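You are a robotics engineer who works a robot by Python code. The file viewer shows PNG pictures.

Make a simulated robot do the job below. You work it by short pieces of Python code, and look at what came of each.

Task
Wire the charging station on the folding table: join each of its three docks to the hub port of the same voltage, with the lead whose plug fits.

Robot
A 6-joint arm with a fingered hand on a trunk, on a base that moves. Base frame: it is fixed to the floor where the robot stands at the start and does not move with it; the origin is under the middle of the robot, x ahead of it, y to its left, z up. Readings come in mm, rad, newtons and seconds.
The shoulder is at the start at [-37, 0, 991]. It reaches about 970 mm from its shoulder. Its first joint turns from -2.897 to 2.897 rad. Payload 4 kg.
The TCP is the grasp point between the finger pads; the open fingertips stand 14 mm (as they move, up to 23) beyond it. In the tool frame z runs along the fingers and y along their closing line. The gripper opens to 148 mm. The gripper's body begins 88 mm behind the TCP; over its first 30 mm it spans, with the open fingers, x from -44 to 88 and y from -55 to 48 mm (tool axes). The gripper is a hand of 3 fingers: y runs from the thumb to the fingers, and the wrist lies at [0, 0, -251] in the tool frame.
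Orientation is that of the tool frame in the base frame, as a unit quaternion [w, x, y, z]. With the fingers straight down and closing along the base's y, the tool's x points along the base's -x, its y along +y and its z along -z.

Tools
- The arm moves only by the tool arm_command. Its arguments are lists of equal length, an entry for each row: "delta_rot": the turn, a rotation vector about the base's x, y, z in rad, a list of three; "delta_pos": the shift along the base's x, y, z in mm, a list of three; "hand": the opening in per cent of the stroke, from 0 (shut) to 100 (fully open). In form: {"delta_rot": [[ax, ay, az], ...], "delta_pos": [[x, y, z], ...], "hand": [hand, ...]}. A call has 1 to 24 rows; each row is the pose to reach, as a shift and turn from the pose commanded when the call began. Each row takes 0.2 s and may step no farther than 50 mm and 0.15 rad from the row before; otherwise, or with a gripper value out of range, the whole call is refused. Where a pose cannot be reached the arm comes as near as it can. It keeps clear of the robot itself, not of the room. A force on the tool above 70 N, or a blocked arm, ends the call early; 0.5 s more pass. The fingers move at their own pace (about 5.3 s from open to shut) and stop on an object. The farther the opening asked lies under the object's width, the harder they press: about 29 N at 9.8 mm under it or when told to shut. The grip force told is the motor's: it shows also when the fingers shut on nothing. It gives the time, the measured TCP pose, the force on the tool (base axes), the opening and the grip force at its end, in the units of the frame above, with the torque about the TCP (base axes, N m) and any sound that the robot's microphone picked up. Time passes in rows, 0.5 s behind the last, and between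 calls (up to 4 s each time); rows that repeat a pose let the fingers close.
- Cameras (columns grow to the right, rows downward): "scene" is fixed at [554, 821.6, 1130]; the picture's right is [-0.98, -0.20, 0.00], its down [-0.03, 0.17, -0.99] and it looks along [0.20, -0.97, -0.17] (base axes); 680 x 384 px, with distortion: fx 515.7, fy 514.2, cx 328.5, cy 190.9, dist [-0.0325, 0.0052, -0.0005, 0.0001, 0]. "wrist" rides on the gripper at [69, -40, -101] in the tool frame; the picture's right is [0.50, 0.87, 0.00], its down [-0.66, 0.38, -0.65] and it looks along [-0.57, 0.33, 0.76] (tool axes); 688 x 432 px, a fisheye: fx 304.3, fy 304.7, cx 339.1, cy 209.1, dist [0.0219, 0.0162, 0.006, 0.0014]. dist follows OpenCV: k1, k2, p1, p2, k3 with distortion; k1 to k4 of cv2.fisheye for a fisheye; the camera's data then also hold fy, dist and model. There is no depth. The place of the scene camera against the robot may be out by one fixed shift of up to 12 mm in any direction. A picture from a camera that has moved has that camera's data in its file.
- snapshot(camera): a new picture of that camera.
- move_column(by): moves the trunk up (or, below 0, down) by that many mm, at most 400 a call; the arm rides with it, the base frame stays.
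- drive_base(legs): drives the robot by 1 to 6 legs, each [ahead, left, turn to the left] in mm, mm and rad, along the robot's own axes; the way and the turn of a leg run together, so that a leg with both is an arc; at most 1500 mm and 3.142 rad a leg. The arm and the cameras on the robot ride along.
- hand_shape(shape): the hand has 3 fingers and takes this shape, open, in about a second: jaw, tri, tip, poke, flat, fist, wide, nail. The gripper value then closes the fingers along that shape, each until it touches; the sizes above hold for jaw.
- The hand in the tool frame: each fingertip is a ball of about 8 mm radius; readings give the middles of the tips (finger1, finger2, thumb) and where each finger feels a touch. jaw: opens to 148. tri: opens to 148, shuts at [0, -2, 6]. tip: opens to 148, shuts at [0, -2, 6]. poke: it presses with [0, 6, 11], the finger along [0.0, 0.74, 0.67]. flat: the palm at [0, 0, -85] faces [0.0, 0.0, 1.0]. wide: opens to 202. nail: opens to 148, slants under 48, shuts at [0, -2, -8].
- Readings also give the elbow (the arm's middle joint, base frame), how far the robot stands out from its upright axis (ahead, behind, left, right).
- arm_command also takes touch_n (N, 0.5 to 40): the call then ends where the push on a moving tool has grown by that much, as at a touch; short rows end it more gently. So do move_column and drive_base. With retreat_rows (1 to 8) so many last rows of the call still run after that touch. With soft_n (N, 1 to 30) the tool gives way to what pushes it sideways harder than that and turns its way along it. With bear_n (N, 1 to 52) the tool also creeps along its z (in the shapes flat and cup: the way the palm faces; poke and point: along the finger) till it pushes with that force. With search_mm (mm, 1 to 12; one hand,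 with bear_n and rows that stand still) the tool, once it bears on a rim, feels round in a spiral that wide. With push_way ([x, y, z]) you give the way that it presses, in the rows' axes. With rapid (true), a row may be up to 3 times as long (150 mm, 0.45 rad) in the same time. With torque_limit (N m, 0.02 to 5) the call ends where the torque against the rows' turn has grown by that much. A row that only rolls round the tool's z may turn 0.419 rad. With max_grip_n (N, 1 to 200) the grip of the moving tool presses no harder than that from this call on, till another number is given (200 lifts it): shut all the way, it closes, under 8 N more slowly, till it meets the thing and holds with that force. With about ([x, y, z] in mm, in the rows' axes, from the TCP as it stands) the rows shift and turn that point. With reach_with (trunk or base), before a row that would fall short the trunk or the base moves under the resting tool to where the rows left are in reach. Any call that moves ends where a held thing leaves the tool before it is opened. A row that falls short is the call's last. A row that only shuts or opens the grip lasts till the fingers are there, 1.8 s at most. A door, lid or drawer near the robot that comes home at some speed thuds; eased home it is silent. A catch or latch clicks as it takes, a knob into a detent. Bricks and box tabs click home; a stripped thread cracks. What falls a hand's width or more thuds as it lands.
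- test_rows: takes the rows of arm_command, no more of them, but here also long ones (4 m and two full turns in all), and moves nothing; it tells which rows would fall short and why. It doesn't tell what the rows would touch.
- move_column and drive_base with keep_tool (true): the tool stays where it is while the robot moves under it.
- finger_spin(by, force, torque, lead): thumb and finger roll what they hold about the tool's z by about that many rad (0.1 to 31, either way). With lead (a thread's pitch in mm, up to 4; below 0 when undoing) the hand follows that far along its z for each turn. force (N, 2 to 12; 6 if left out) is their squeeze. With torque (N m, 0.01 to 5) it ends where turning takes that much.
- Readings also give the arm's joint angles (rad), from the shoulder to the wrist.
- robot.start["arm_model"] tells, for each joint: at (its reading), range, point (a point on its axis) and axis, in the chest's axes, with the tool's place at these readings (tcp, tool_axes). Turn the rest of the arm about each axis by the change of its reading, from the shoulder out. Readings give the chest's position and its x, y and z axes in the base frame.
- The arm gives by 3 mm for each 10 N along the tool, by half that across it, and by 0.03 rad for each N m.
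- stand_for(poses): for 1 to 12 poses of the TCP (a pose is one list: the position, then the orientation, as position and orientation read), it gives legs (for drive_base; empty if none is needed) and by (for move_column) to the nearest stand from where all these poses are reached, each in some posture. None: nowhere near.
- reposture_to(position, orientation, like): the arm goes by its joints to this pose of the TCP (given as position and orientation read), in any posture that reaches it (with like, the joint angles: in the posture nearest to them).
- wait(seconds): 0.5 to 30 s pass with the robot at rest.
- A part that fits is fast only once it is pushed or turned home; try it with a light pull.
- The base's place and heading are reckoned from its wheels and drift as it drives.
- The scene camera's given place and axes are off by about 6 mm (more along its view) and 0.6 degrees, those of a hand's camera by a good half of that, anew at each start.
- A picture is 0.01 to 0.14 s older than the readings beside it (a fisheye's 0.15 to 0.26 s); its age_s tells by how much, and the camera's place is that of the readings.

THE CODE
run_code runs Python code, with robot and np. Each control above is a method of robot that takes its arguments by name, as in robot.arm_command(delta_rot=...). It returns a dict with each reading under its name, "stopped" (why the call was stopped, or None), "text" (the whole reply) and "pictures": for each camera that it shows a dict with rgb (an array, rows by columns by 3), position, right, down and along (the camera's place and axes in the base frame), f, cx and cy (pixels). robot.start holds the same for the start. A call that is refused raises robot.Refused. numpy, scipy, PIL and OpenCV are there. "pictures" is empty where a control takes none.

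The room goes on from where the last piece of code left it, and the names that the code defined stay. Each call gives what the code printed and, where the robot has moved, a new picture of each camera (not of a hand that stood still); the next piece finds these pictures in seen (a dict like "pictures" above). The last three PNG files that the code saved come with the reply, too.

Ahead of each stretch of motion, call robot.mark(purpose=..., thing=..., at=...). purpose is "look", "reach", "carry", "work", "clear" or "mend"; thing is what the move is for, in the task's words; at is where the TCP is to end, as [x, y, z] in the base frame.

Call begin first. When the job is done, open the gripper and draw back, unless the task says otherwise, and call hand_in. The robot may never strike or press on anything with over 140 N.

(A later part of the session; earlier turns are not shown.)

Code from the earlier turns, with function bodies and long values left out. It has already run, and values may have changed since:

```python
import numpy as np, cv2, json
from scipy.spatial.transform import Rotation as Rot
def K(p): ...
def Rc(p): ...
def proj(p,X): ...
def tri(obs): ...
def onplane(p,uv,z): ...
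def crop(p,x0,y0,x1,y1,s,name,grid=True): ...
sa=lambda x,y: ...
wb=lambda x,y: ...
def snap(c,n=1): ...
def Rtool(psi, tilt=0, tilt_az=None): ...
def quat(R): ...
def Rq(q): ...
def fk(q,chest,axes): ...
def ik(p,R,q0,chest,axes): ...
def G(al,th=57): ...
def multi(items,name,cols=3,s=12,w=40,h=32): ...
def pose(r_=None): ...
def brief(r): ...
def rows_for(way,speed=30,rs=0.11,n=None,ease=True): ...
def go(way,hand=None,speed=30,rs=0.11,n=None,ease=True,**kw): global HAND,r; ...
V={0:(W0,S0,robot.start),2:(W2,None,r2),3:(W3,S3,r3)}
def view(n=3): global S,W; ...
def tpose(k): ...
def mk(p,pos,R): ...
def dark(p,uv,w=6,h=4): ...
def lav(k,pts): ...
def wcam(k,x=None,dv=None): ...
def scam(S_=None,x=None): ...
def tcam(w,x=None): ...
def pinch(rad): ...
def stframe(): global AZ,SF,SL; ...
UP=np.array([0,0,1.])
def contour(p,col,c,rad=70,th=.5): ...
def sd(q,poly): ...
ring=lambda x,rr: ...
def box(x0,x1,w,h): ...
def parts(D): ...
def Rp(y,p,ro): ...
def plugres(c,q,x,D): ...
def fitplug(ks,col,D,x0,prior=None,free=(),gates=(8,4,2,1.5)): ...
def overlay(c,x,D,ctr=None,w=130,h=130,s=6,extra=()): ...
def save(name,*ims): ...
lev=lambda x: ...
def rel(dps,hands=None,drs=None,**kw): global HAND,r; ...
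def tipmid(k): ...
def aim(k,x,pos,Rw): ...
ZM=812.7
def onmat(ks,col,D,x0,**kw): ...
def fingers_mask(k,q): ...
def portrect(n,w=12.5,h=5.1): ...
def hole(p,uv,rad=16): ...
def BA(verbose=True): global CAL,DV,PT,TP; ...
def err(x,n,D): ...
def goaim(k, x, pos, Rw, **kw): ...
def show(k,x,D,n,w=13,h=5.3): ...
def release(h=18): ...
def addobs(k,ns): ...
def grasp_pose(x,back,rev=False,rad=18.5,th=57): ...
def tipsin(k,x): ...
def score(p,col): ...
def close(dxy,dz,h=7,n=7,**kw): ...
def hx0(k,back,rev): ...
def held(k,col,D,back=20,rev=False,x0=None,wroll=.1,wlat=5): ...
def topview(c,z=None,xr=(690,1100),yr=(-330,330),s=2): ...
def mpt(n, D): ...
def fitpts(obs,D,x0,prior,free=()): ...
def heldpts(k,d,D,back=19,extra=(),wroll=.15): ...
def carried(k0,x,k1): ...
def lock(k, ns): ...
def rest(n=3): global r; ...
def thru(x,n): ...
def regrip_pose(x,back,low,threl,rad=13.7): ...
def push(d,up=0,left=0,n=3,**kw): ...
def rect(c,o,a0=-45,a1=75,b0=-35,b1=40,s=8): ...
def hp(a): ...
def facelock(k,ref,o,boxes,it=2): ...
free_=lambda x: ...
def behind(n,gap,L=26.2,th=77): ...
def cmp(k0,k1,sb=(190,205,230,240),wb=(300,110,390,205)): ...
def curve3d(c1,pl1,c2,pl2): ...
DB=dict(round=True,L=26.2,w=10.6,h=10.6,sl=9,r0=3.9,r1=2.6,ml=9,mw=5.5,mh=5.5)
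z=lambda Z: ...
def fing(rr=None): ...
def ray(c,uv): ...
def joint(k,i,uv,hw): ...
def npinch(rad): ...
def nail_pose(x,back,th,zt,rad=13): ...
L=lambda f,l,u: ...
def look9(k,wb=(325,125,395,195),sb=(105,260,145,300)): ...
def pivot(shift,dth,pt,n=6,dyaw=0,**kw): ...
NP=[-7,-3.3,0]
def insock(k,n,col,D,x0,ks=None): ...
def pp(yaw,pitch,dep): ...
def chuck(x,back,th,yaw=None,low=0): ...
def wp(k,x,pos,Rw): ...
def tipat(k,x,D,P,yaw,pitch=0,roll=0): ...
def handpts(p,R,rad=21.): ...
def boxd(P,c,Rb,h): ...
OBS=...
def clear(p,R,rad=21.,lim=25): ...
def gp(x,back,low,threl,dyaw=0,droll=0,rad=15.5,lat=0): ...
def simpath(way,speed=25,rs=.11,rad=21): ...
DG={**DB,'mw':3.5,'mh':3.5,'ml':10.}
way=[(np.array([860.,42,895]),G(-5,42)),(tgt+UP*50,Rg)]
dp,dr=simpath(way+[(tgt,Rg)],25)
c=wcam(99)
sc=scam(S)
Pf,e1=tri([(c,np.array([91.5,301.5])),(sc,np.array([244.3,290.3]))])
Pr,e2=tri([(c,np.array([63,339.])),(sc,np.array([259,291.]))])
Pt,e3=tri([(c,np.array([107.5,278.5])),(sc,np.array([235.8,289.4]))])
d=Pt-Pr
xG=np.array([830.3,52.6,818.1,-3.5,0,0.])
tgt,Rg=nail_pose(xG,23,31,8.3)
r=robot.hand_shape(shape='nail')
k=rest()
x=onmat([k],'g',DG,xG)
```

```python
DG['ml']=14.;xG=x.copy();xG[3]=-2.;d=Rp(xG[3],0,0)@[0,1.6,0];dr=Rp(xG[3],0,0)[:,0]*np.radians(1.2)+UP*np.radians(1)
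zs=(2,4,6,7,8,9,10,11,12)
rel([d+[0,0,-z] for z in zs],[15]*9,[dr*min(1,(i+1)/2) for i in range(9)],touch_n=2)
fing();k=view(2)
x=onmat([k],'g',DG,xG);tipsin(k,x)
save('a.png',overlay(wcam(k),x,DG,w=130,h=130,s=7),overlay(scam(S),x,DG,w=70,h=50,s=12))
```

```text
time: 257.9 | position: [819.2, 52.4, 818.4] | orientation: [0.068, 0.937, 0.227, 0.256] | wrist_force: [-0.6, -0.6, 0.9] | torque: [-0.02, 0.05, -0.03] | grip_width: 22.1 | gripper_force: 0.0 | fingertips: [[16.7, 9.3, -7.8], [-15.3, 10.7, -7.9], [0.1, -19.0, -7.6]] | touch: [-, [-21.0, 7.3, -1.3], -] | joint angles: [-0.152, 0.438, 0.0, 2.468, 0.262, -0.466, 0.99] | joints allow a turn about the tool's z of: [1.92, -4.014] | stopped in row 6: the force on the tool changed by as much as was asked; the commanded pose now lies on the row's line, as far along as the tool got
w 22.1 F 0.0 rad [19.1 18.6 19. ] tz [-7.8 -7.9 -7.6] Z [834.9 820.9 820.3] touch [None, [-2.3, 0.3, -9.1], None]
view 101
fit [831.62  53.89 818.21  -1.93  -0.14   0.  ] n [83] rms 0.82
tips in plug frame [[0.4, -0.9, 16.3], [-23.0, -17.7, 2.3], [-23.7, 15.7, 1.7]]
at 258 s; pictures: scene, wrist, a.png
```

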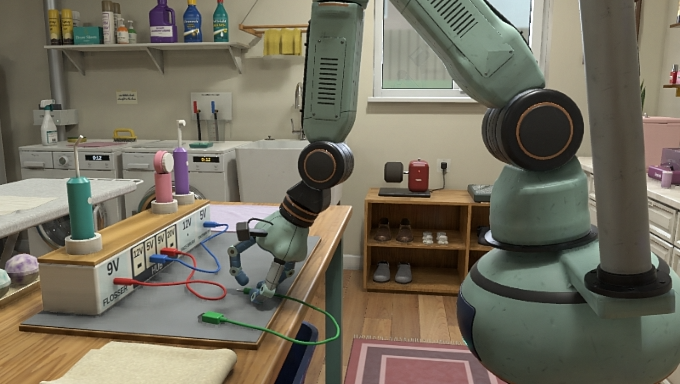

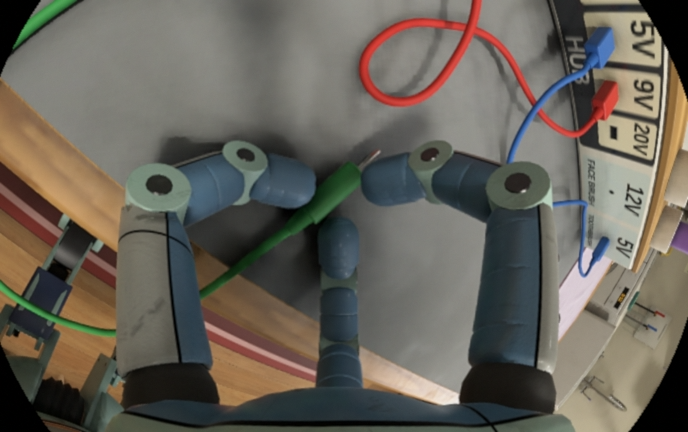

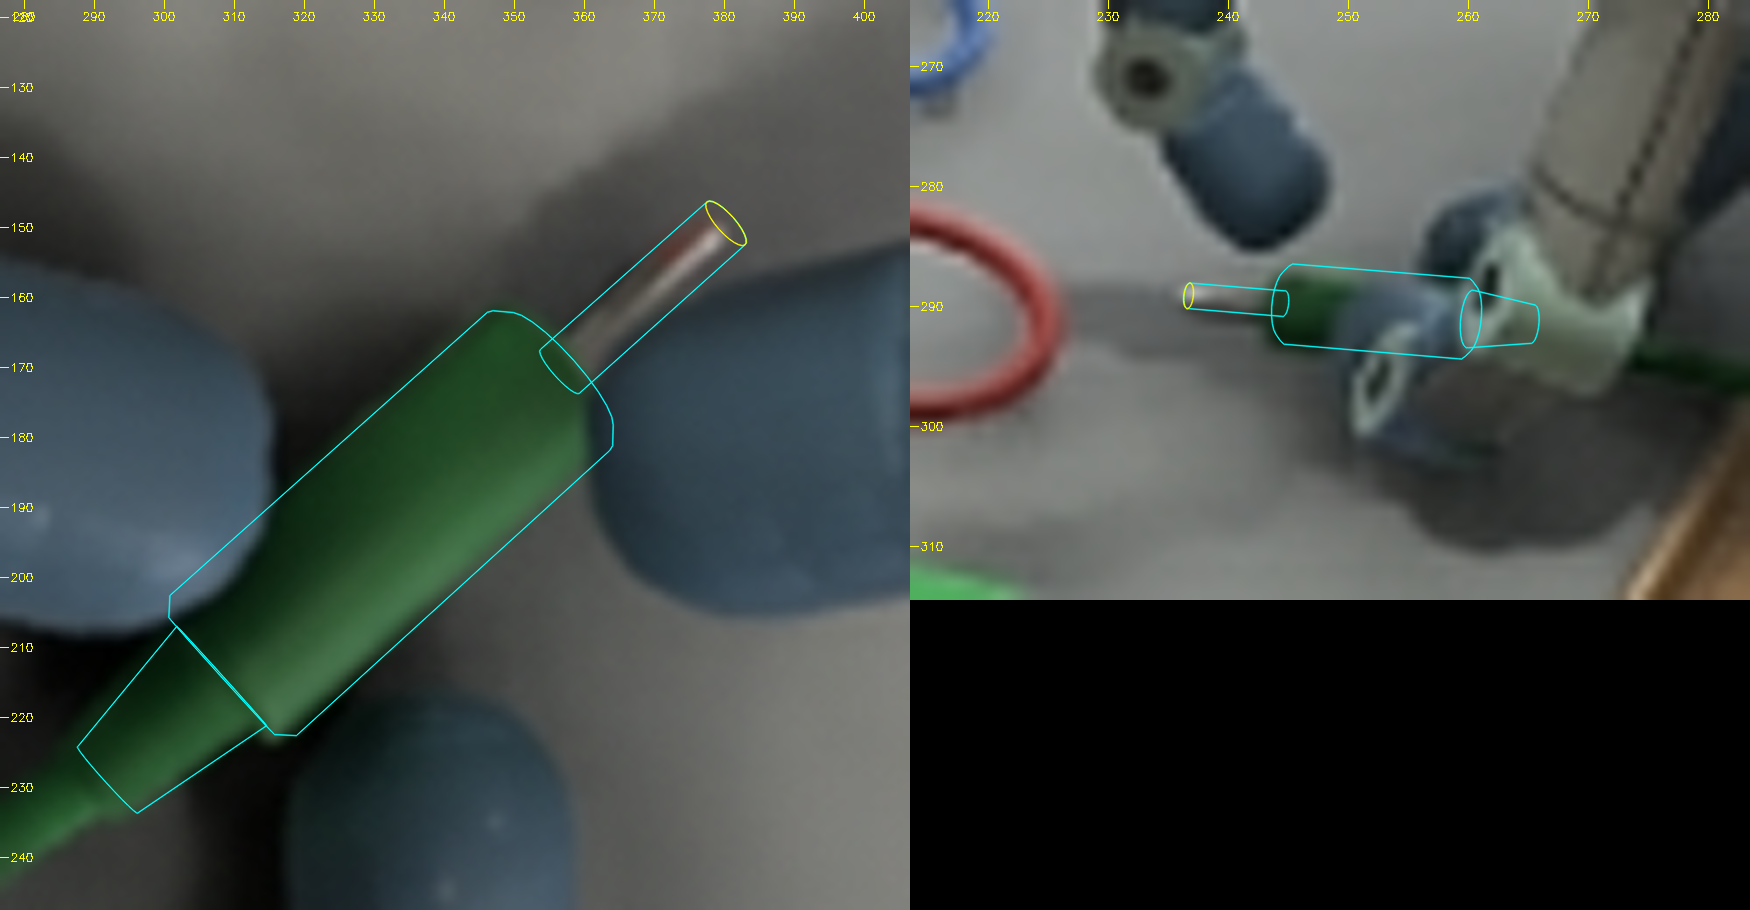

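```python
p,R=pose();Rx=Rp(xG[3],0,0);dr=-Rx[:,1]*np.radians(2);a=R@npinch(16);d=Rx@[-1,1.2,0]+a-Rot.from_rotvec(dr).apply(a)
rel([d+[0,0,-z] for z in (-.3,.6,1.2,1.2,1.2,1.2)],[15]+[0]*5,[dr]*6,max_grip_n=5)
fing();k=view()
x=onmat([k],'g',DG,xG);tipsin(k,x)
save('a.png',overlay(wcam(k),x,DG,w=130,h=130,s=7),overlay(scam(S),x,DG,w=70,h=50,s=12))
```

```text
time: 260.5 | position: [817.7, 54.3, 819.8] | orientation: [0.068, 0.933, 0.225, 0.274] | wrist_force: [-0.6, 0.2, 2.6] | mean force: [-0.02, 0.19, 3.64] | torque: [0.01, 0.02, -0.01] | grip_width: 6.2 | gripper_force: 4.6 | fingertips: [[3.7, 1.5, -10.7], [-10.7, 8.2, -7.5], [-0.1, -12.4, -7.0]] | touch: [[-0.9, 0.2, -5.9], [-7.5, 2.6, -0.4], [-5.9, -6.3, -0.5]] | joint angles: [-0.154, 0.445, 0.0, 2.492, 0.232, -0.532, 1.026] | joints allow a turn about the tool's z of: [1.92, -4.014]
w 6.2 F 4.6 rad [ 4.  13.4 12.4] tz [-10.7  -7.5  -7. ] Z [830.9 823.  822.5] touch [[-1.3, -1.0, -6.6], [4.1, 6.4, -5.8], [1.6, -8.1, -6.7]]
view 102
fit [832.13  53.73 818.2    1.56   0.1    0.  ] n [60] rms 0.56
tips in plug frame [[-16.4, 2.0, 12.9], [-23.3, -10.3, 5.0], [-22.3, 12.8, 4.5]]
at 261 s; pictures: scene, wrist, a.png
```

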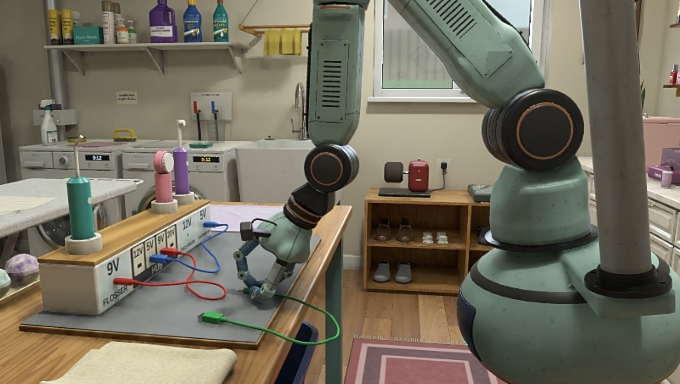

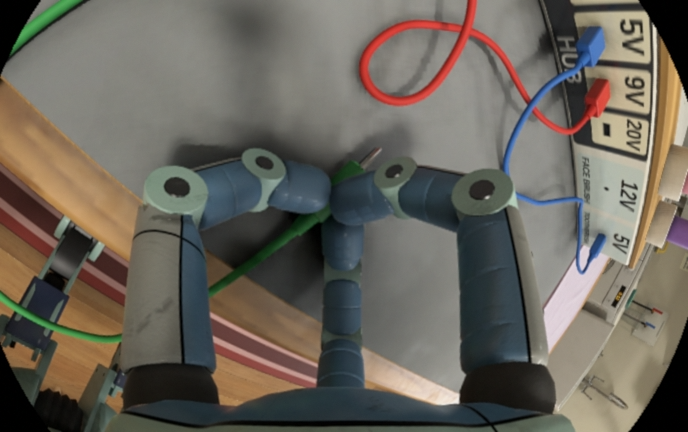

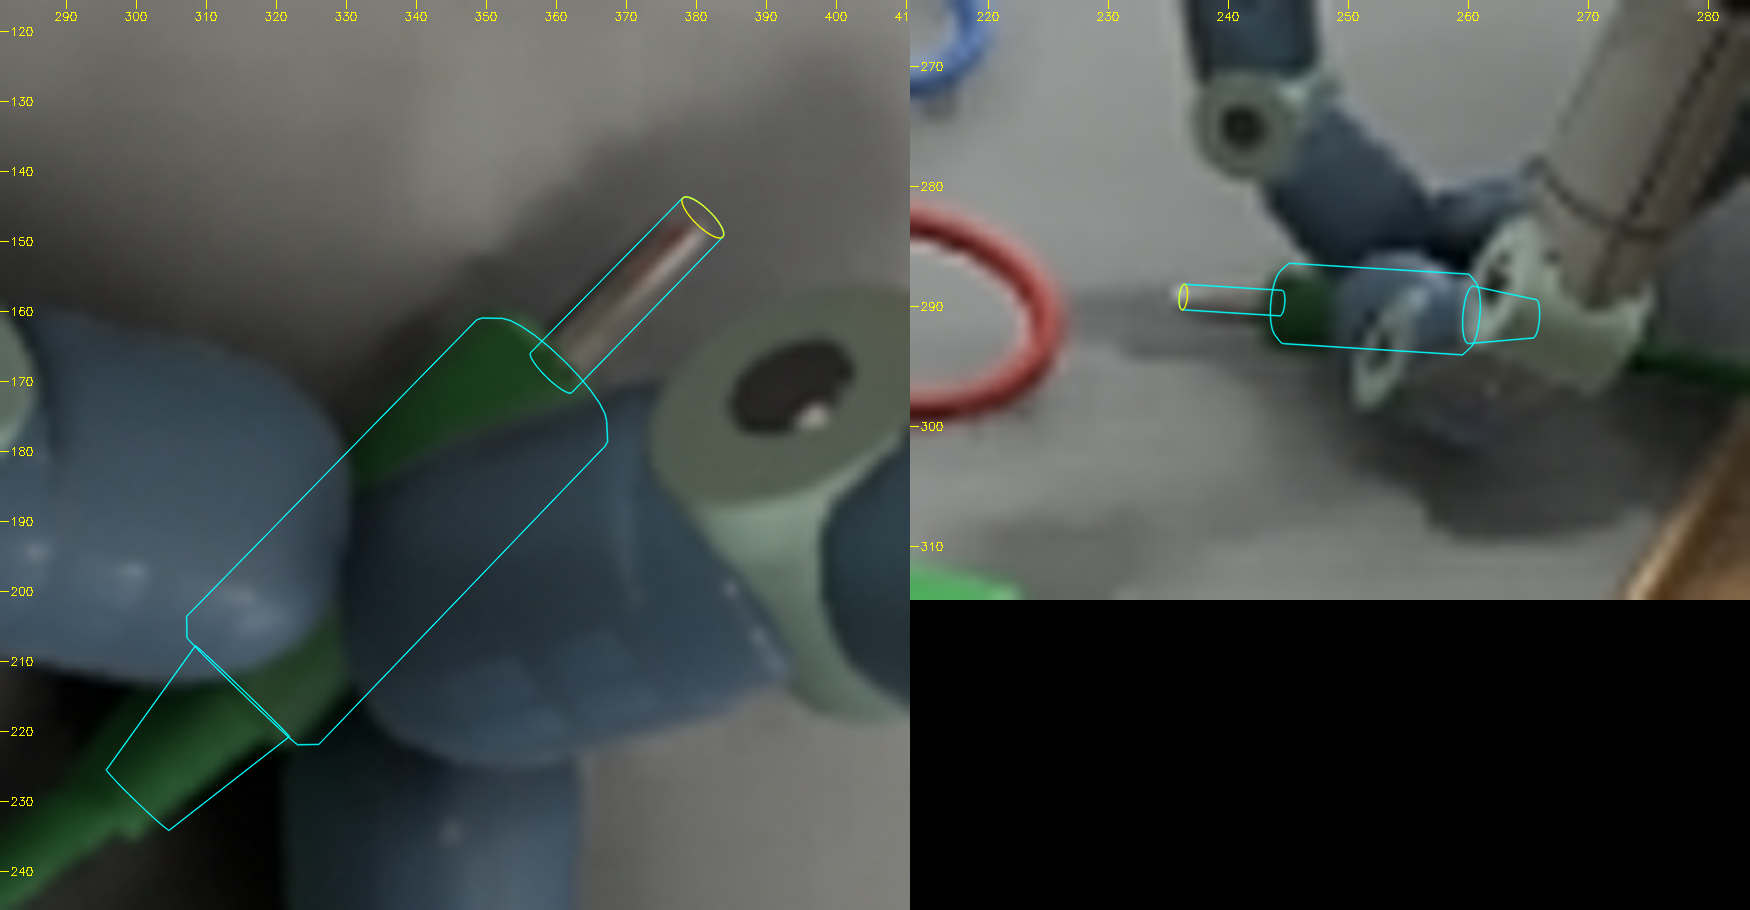

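```python
from PIL import Image
print(NP)
save('a.png',crop(V[102][1],0,150,420,384,3,'/tmp/t.jpg'))
save('b.png',crop(V[102][0],0,0,688,432,2,'/tmp/t.jpg'))
```

```text
[-7, -3.3, 0]
at 261 s; pictures: a.png, b.png
```

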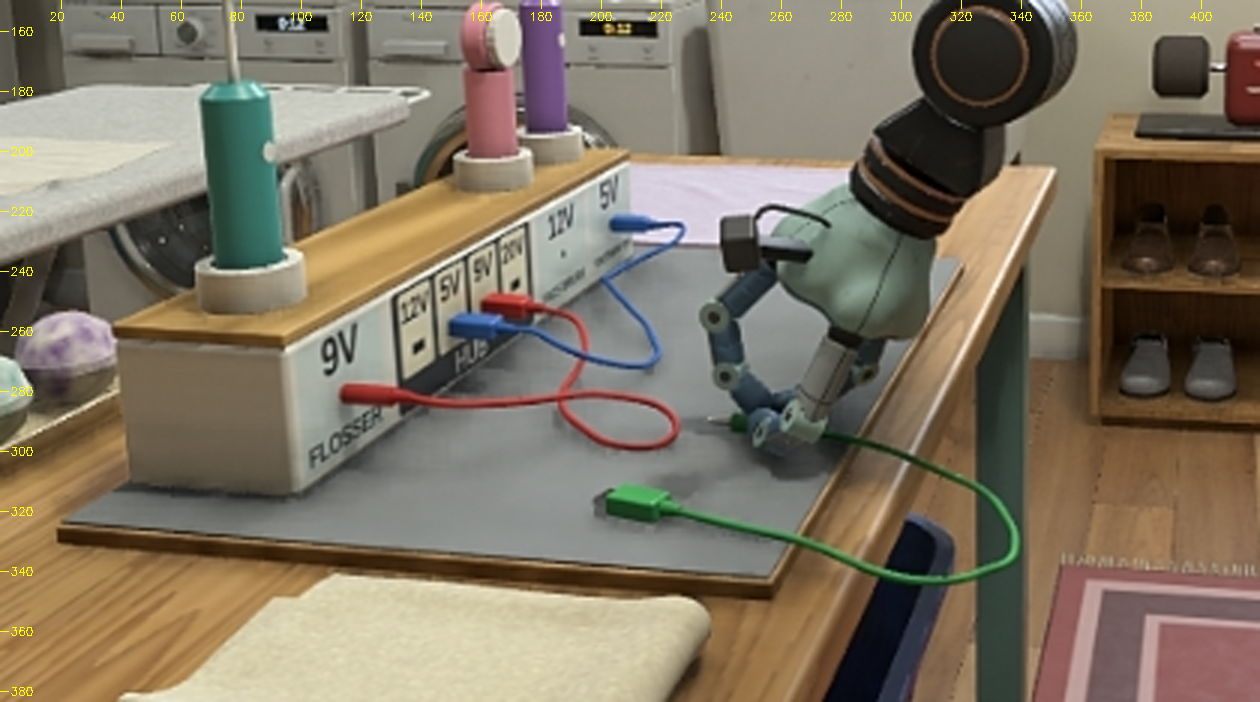

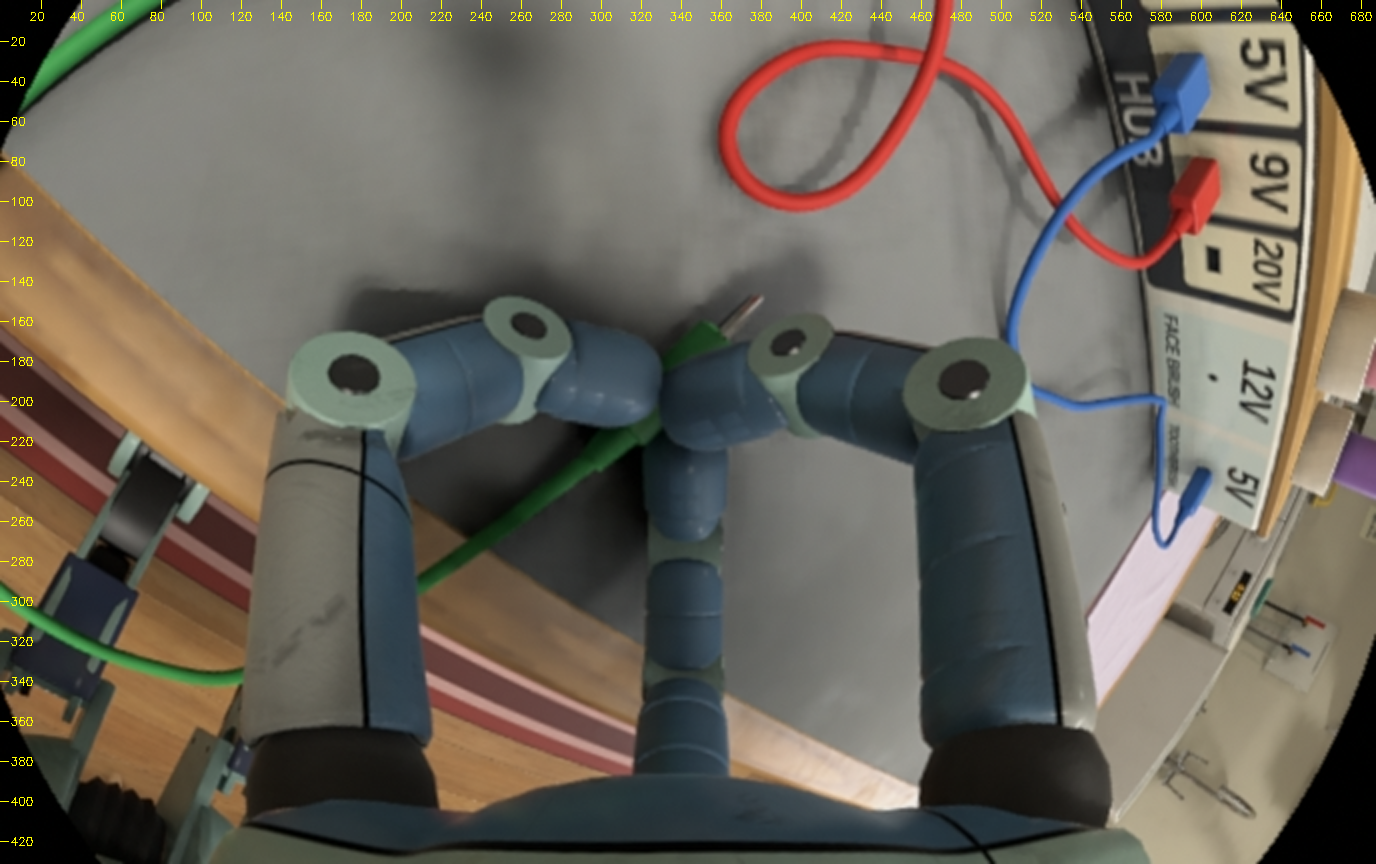

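```python
robot.mark(purpose='carry',thing="green lead's barrel plug, to the 12V dock",at=(PT['d12']+L(-32,0,4)).tolist())
rel([[0,0,2],[0,0,5],[0,0,10],[0,-1,17],[1,-3,25],[2,-6,33]]);fing()
k=rest();fing()
save('a.png',crop(V[k][0],280,110,420,250,6,'/tmp/t.jpg'),crop(V[k][1],190,240,350,360,6,'/tmp/t.jpg'))
```

```text
time: 262.1 | position: [818.9, 48.5, 849.7] | orientation: [0.068, 0.933, 0.225, 0.274] | wrist_force: [0.3, -0.5, -0.7] | torque: [-0.01, -0.02, -0.03] | grip_width: 6.2 | gripper_force: 3.1 | fingertips: [[6.6, 2.4, -9.6], [-10.7, 9.3, -6.1], [0.1, -12.7, -7.2]] | touch: [-, [-9.9, 0.8, 0.0], [-5.2, -7.4, -0.7]] | joint angles: [-0.136, 0.339, 0.0, 2.499, 0.25, -0.435, 0.986] | joints allow a turn about the tool's z of: [1.92, -4.014]
w 6.2 F 3.1 rad [ 6.9 13.9 12.7] tz [-9.6 -6.1 -7.2] Z [861.5 852.  852.6] touch [None, [0.6, 7.9, -6.9], [1.6, -7.1, -6.7]]
time: 262.7 | position: [819.1, 48.5, 849.6] | orientation: [0.068, 0.933, 0.225, 0.274] | wrist_force: [0.4, 0.4, 0.0] | mean force: [-0.05, 0.4, -0.05] | torque: [0.02, -0.03, 0.02] | grip_width: 6.2 | gripper_force: 2.5 | fingertips: [[6.6, 2.4, -9.6], [-10.7, 9.3, -6.1], [0.1, -12.7, -7.2]] | touch: [-, [-8.4, 0.5, -0.1], [-5.3, -7.5, 0.7]] | joint angles: [-0.136, 0.34, 0.0, 2.499, 0.251, -0.435, 0.984]
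view 103
w 6.2 F 2.5 rad [ 6.9 13.9 12.7] tz [-9.6 -6.1 -7.2] Z [861.4 851.9 852.5] touch [None, [1.5, 8.9, -6.1], [2.3, -7.1, -7.9]]
at 263 s; pictures: scene, wrist, a.png
```

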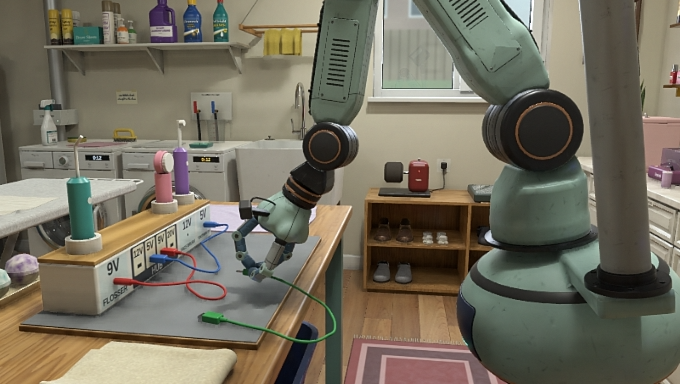

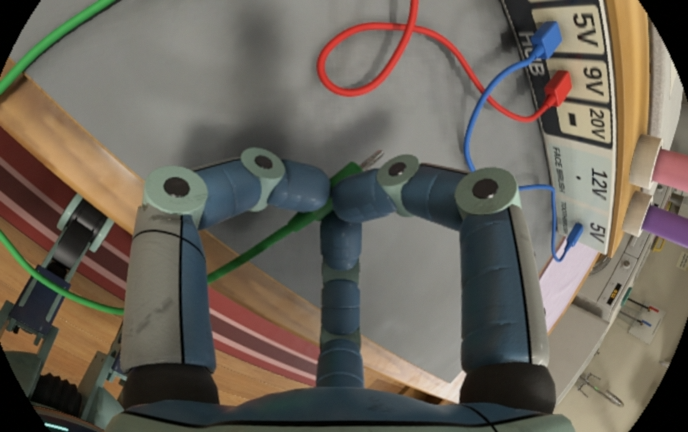

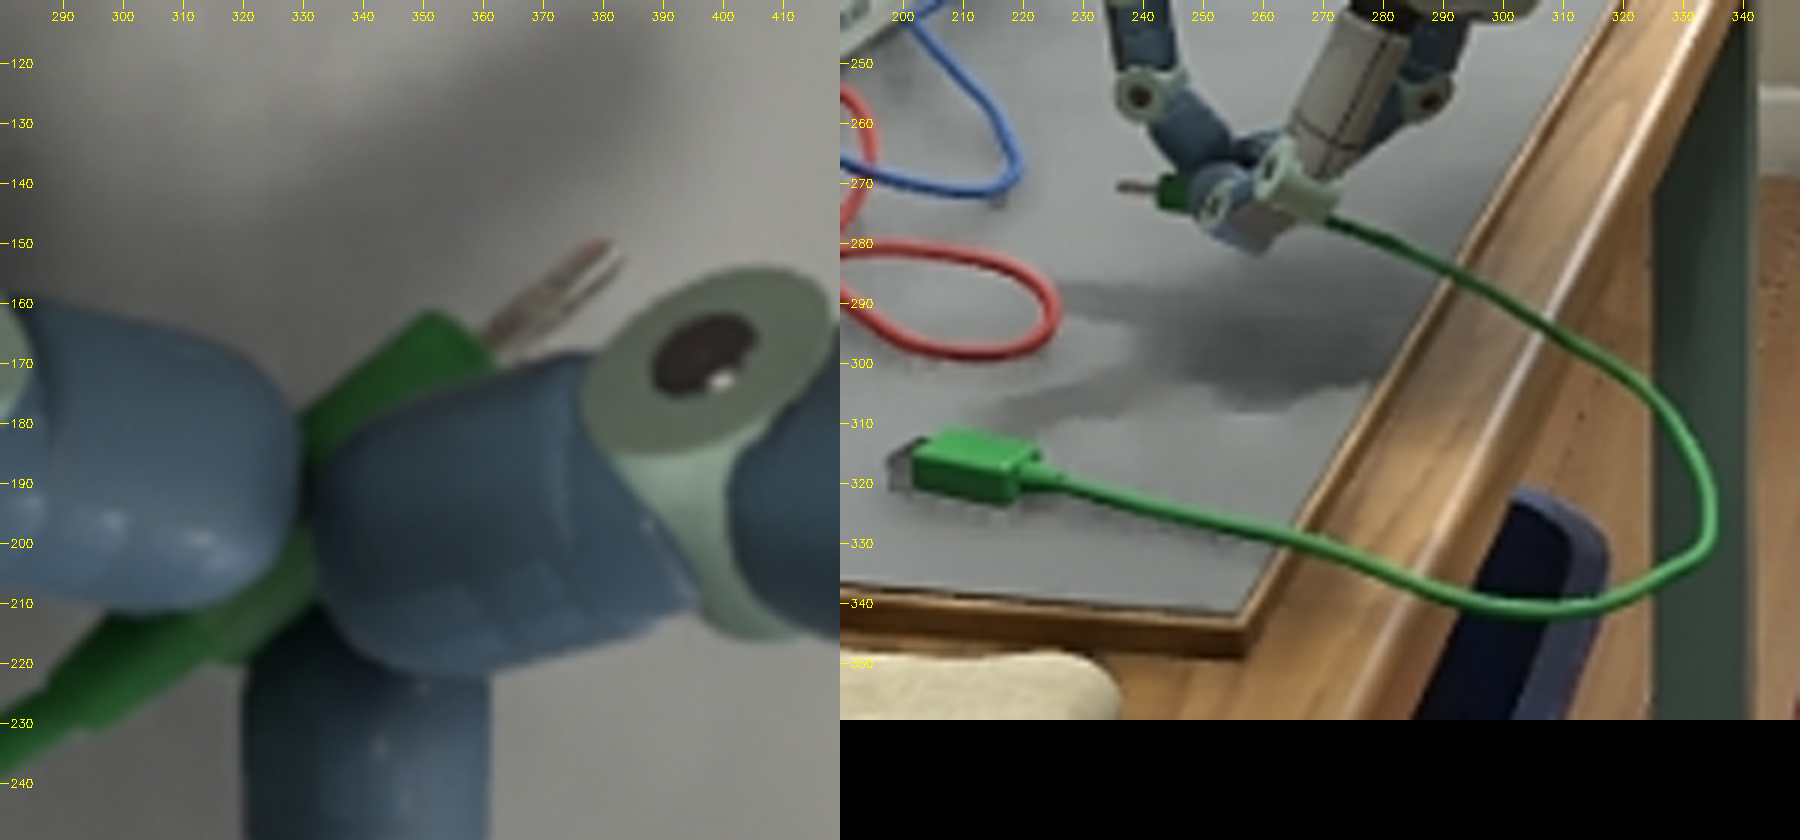

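```python
x0=carried(102,x,103);print(x0)
xx,_=fitplug([103],'g',DG,x0,lambda x:[x[5]*10,(x[1]-x0[1])*.3]);tipsin(103,xx)
x103,_=fitplug([103,('s',103)],'g',DG,xx,lambda x:[x[5]*10]);tipsin(103,x103)
show(103,x103,DG,'d12',4.4)
print(OBS)
```

```text
[834.48  47.73 848.56   1.57   0.14   0.03]
fit [834.7   45.9  847.38  -0.35   7.43   0.  ] n [38] rms 0.33
tips in plug frame [[-11.6, 3.8, 16.3], [-21.1, -10.3, 8.0], [-22.1, 14.2, 8.7]]
fit [834.58  45.83 847.22  -1.7    4.94  -0.  ] n [38, 11] rms 0.41
tips in plug frame [[-12.3, 3.6, 16.0], [-21.1, -10.7, 7.2], [-22.6, 13.8, 7.9]]
{'station': (array([1067.5 ,  -42.21,  856.06]), array([[ 1.  , -0.04,  0.  ],
       [ 0.04,  1.  ,  0.  ],
       [ 0.  ,  0.  ,  1.  ]]), array([ 50., 228.,  44.])), 'redA': (array([1005.63,  -22.77,  852.06]), array([[ 1.  , -0.04,  0.  ],
       [ 0.04,  1.  ,  0.  ],
       [ 0.  ,  0.  ,  1.  ]]), array([13. ,  8.1,  5.1])), 'redrel': (array([987.65, -23.52, 852.06]), array([[ 1.  , -0.04,  0.  ],
       [ 0.04,  1.  ,  0.  ],
       [ 0.  ,  0.  ,  1.  ]]), array([5. , 3.5, 3.5])), 'mat': (array([900. ,   0. , 802.7]), array([[1., 0., 0.],
       [0., 1., 0.],
       [0., 0., 1.]]), array([400., 600.,  10.])), 'devd9': (array([1061.88,  140.13,  992.01]), array([[ 1.  , -0.04,  0.  ],
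       [ 0.04,  1.  ,  0.  ],
       [ 0.  ,  0.  ,  1.  ]]), array([30., 30., 95.])), 'devd12': (array([1073.47, -137.87,  992.08]), array([[ 1.  , -0.04,  0.  ],
       [ 0.04,  1.  ,  0.  ],
       [ 0.  ,  0.  ,  1.  ]]), array([30., 30., 95.])), 'devd5': (array([1077.12, -225.75,  992.08]), array([[ 1.  , -0.04,  0.  ],
       [ 0.04,  1.  ,  0.  ],
       [ 0.  ,  0.  ,  1.  ]]), array([30., 30., 95.]))}
at 263 s; pictures: a.png
```

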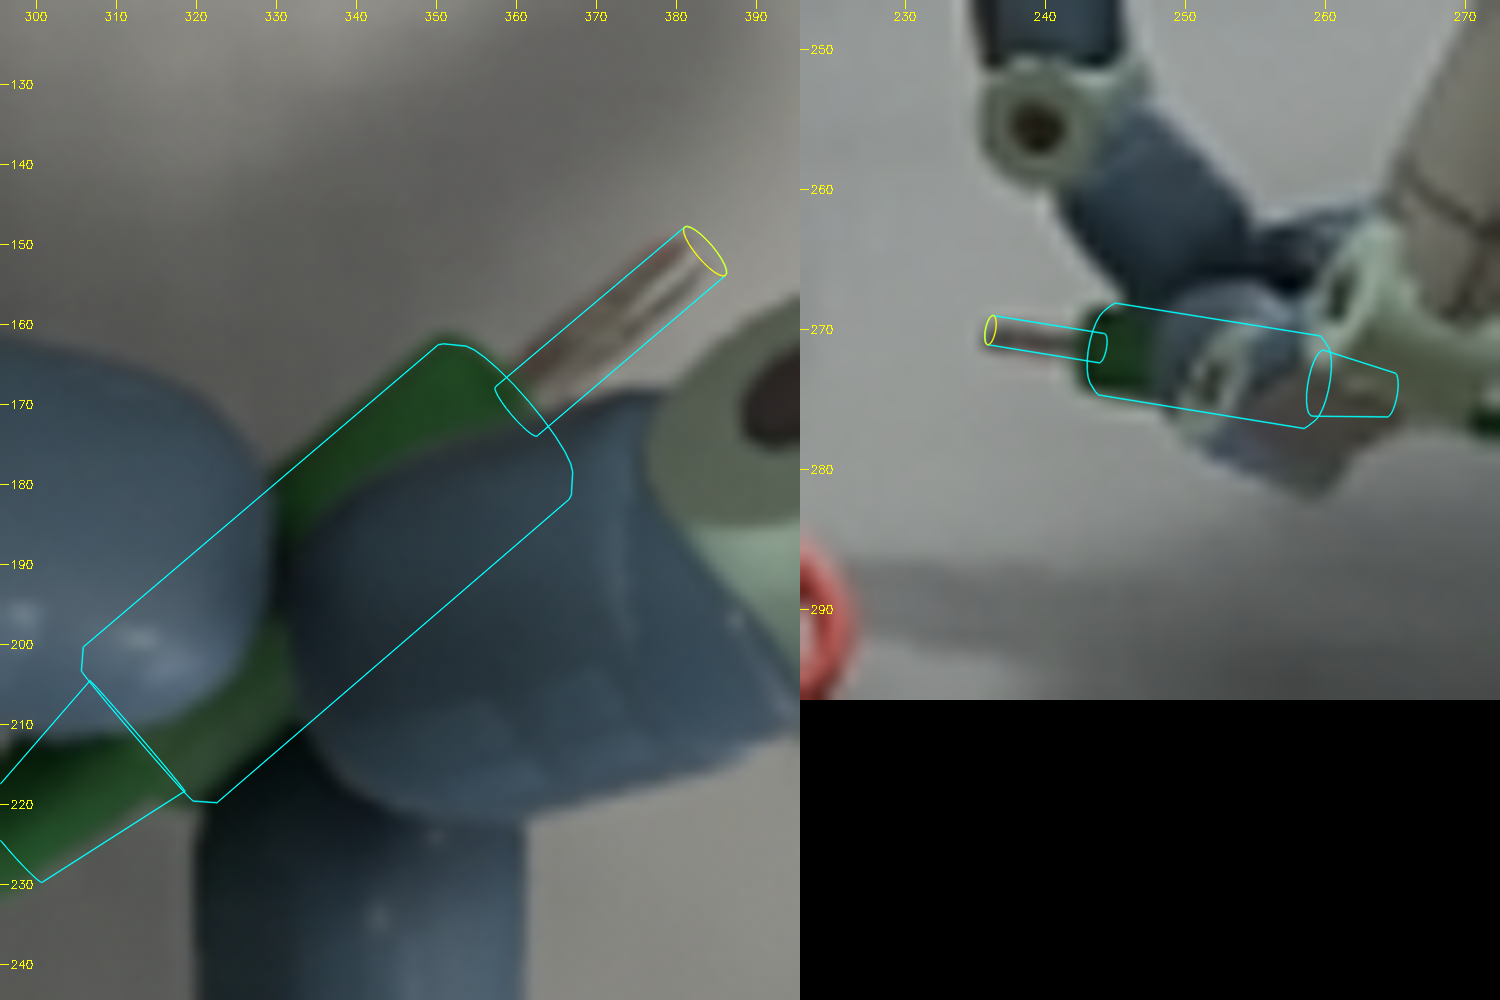

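```python
from scipy.interpolate import CubicSpline
def arc(pts,n=24):
    pts=np.array(pts,float);d=np.r_[0,np.cumsum(np.linalg.norm(np.diff(pts[:,:3],axis=0),axis=1)**.6)];cs=CubicSpline(d,pts,bc_type='natural')
    return [(q[:3],G(q[3],q[4])) for q in cs(np.linspace(0,d[-1],n+1)[1:])]
p,R=pose();print(np.degrees(np.arccos(-R[2,2])),np.degrees(np.arctan2(R[1,2],R[0,2])))
way=arc([[*p,-2,33],[850,-60,864,-1,36],[915,-178,874,0,42],[952,-168,868,1,46],[968,-142,853,1.5,48]])
simpath(way,16)
save('a.png',topview(wcam(103),ZM+20))
```

```text
32.782751168125344 -0.37936948249644076
[821.  39. 851.] [-0.11  0.34  0.    2.51  0.23 -0.45  0.97] 0.0 {}
[824.  29. 852.] [-0.08  0.34  0.    2.51  0.19 -0.45  0.98] 0.0 {}
[827.  18. 854.] [-0.04  0.34  0.    2.5   0.13 -0.45  1.  ] 0.0 {}
[830.   6. 856.] [-0.    0.33  0.    2.5   0.06 -0.45  1.03] 0.0 {}
[834.  -6. 857.] [ 0.04  0.33  0.    2.49 -0.01 -0.45  1.06] 0.0 {}
[838. -19. 859.] [ 0.08  0.33  0.    2.48 -0.08 -0.45  1.09] 0.0 {}
[842. -33. 861.] [ 0.13  0.34  0.    2.47 -0.16 -0.44  1.13] 0.0 {}
[846. -47. 863.] [ 0.17  0.34  0.    2.46 -0.24 -0.44  1.17] 0.0 {}
[851. -62. 864.] [ 0.22  0.34  0.    2.44 -0.32 -0.44  1.21] 0.0 {}
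[856. -77. 866.] [ 0.26  0.35  0.    2.42 -0.39 -0.44  1.25] 0.0 {}
[861. -92. 867.] [ 0.3   0.36  0.    2.4  -0.47 -0.44  1.29] 0.0 {}
[ 866. -107.  869.] [ 0.34  0.37  0.    2.37 -0.55 -0.45  1.34] 0.0 {}
[ 872. -121.  870.] [ 0.38  0.38  0.    2.34 -0.62 -0.45  1.38] 0.0 {}
[ 879. -136.  871.] [ 0.41  0.4   0.    2.31 -0.69 -0.46  1.42] 0.0 {}
[ 887. -149.  873.] [ 0.44  0.41  0.    2.28 -0.75 -0.46  1.46] 0.0 {}
[ 895. -162.  873.] [ 0.47  0.43  0.    2.24 -0.8  -0.47  1.49] 0.0 {}
[ 906. -173.  874.] [ 0.48  0.45  0.    2.21 -0.83 -0.49  1.51] 0.0 {}
[ 919. -179.  874.] [ 0.49  0.48  0.    2.17 -0.84 -0.5   1.52] 0.0 {}
[ 933. -179.  873.] [ 0.48  0.5   0.    2.14 -0.82 -0.52  1.5 ] 0.0 {}
[ 944. -173.  870.] [ 0.46  0.52  0.    2.12 -0.78 -0.54  1.47] 0.0 {}
[ 954. -166.  867.] [ 0.44  0.54  0.    2.11 -0.73 -0.55  1.44] 0.0 {}
[ 960. -158.  862.] [ 0.42  0.56  0.    2.1  -0.68 -0.57  1.41] 0.0 {}
[ 965. -150.  858.] [ 0.4   0.58  0.    2.1  -0.64 -0.58  1.37] 0.0 {}
[ 968. -142.  853.] [ 0.38  0.59  0.    2.1  -0.6  -0.6   1.34] 0.0 {}
at 263 s; pictures: a.png
```

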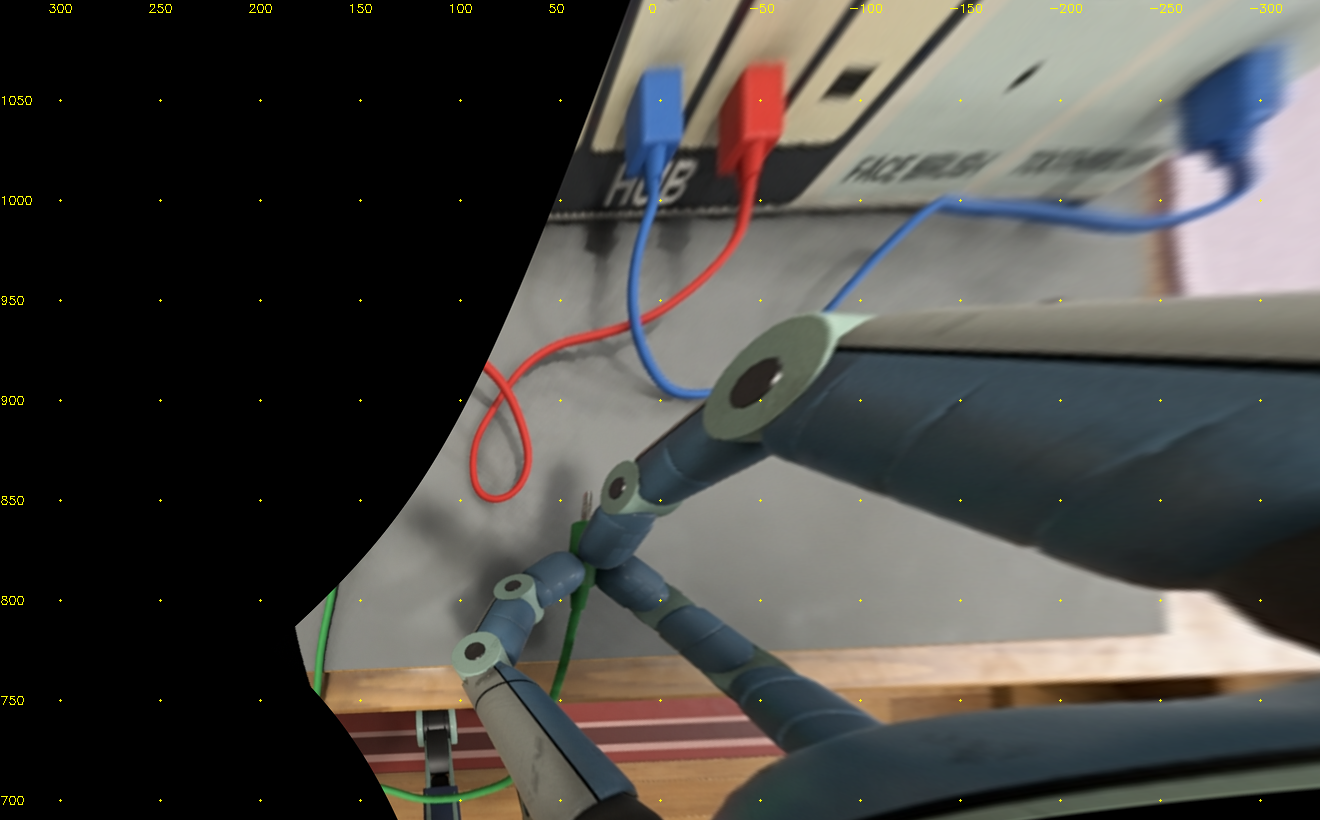

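```python
go(way,n=24);fing()
k=rest();fing()
save('a.png',crop(V[k][0],280,80,450,250,5,'/tmp/t.jpg'),crop(V[k][1],150,190,350,360,5,'/tmp/t.jpg'))
```

```text
time: 268.0 | position: [969.6, -140.6, 855.1] | orientation: [0.101, 0.878, 0.25, 0.395] | wrist_force: [0.6, -0.2, 0.1] | torque: [-0.01, -0.02, 0.0] | grip_width: 6.3 | gripper_force: 3.0 | fingertips: [[4.4, 3.8, -8.9], [-11.2, 6.9, -6.7], [0.1, -12.7, -7.2]] | touch: [-, [-9.8, 0.6, -0.4], [-5.5, -8.4, 1.0]] | joint angles: [0.377, 0.583, 0.0, 2.096, -0.604, -0.588, 1.347] | joints allow a turn about the tool's z of: [1.571, -4.363]
w 6.3 F 3.0 rad [ 5.7 13.1 12.7] tz [-8.9 -6.7 -7.2] Z [865.3 855.  855.2] touch [None, [3.4, 6.1, -5.7], [4.3, -6.5, -7.5]]
time: 268.5 | position: [969.5, -140.8, 855.1] | orientation: [0.101, 0.879, 0.249, 0.395] | wrist_force: [0.0, -0.4, 0.4] | mean force: [-0.17, -0.14, -0.06] | torque: [-0.02, 0.0, 0.03] | grip_width: 6.3 | gripper_force: 3.5 | fingertips: [[4.4, 3.8, -8.9], [-11.2, 6.9, -6.7], [0.1, -12.7, -7.2]] | touch: [-, [-10.0, 0.5, -0.4], [-5.2, -7.9, 0.6]] | joint angles: [0.377, 0.583, 0.0, 2.096, -0.604, -0.588, 1.349]
view 104
w 6.3 F 3.5 rad [ 5.7 13.1 12.7] tz [-8.9 -6.7 -7.2] Z [865.3 854.9 855.2] touch [None, [3.2, 6.1, -5.8], [4.4, -6.8, -6.8]]
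at 269 s; pictures: scene, wrist, a.png
```

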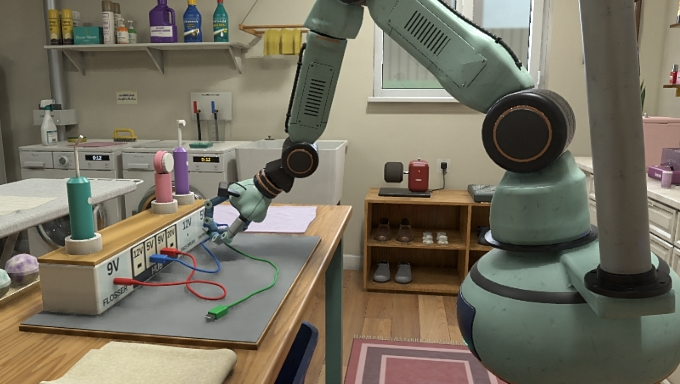

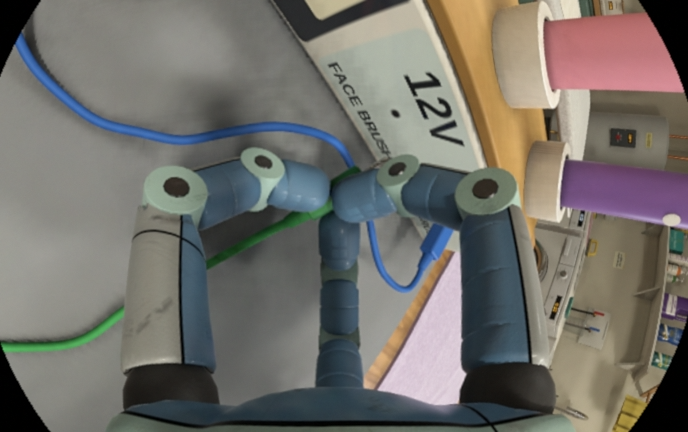

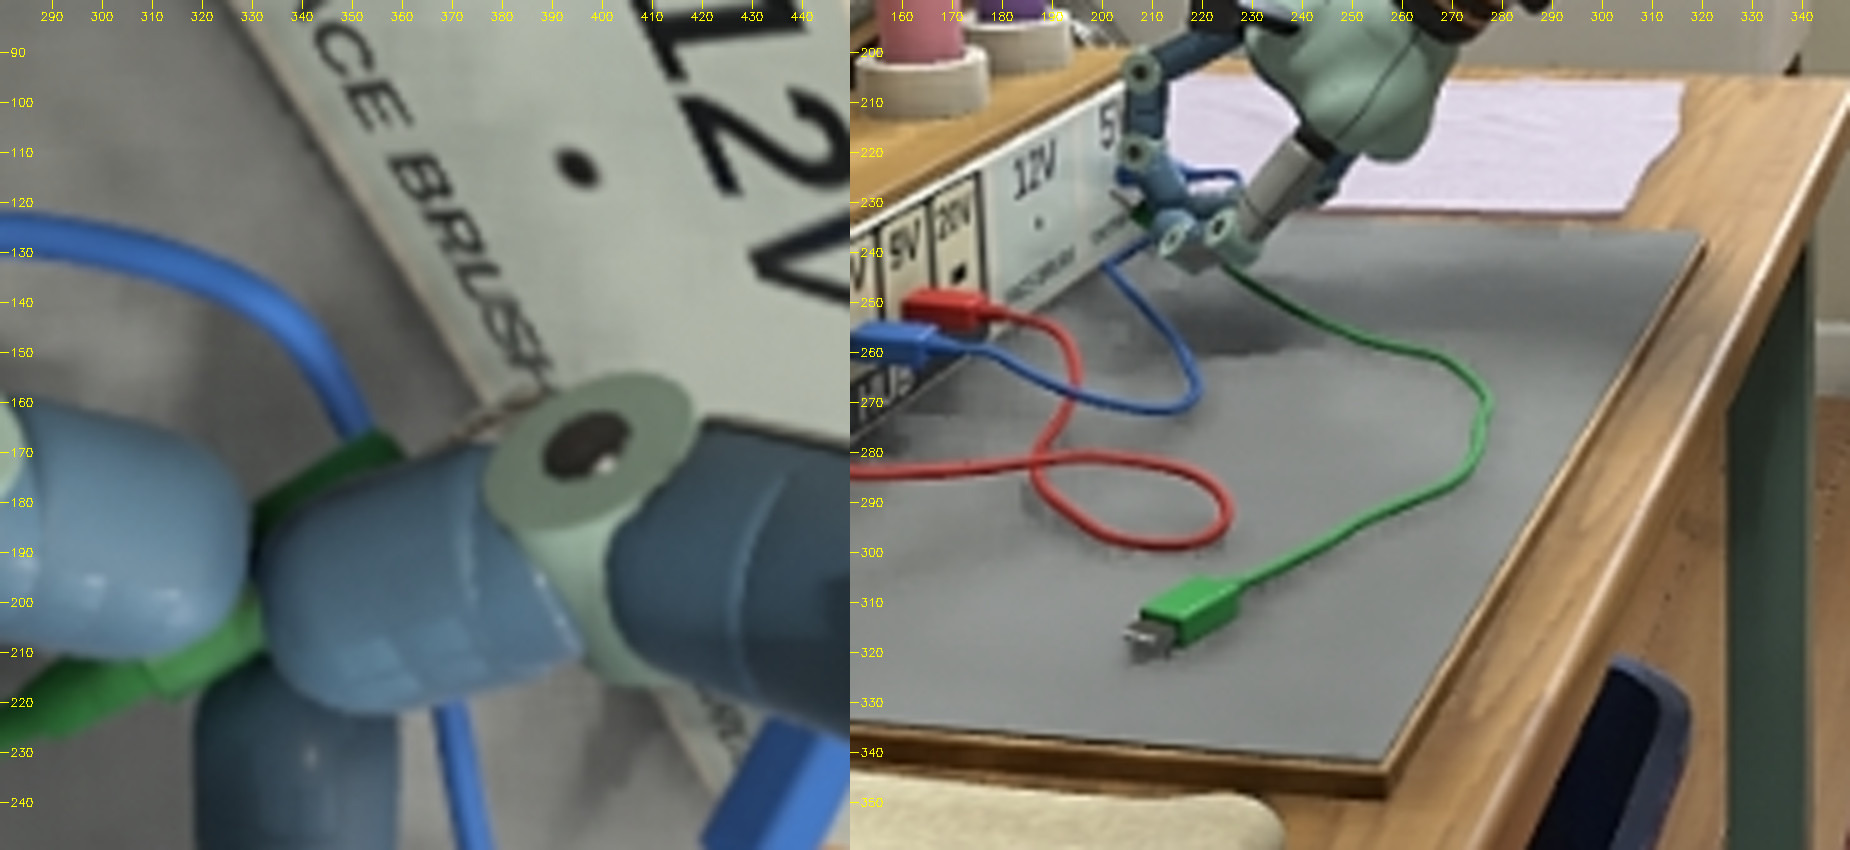

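```python
addobs(104,['d12']);BA(False);print(PT['d12'])
x0=carried(103,x103,104);print(x0)
xx,_=fitplug([104],'g',DG,x0+[0,0,0,0,8,0],lambda x:[x[5]*10,(x[1]-x0[1])*.3]);tipsin(104,xx)
show(104,xx,DG,'d12',4.4)
save('b.png',crop(V[104][0],340,140,410,190,14,'/tmp/t.jpg'),crop(V[104][1],180,210,240,255,16,'/tmp/t.jpg'))
```

```text
104 d12 [ 0.78 -0.36]
cal [-1.54  2.28  1.46] [-0.41  0.    0.14] [-6.23 -1.6   1.31] [-0.5   0.92  0.25] rms 0.74 AZ 2.40
[1023.59 -139.96  852.07]
[ 983.92 -143.19  856.5     2.58   20.2    -1.7 ]
fit [ 981.31 -144.08  859.78   -1.88   34.68   -0.  ] n [40] rms 0.27
tips in plug frame [[-8.8, 1.4, 13.4], [-19.4, -9.5, 8.1], [-20.6, 13.1, 9.4]]
at 269 s; pictures: a.png, b.png
```

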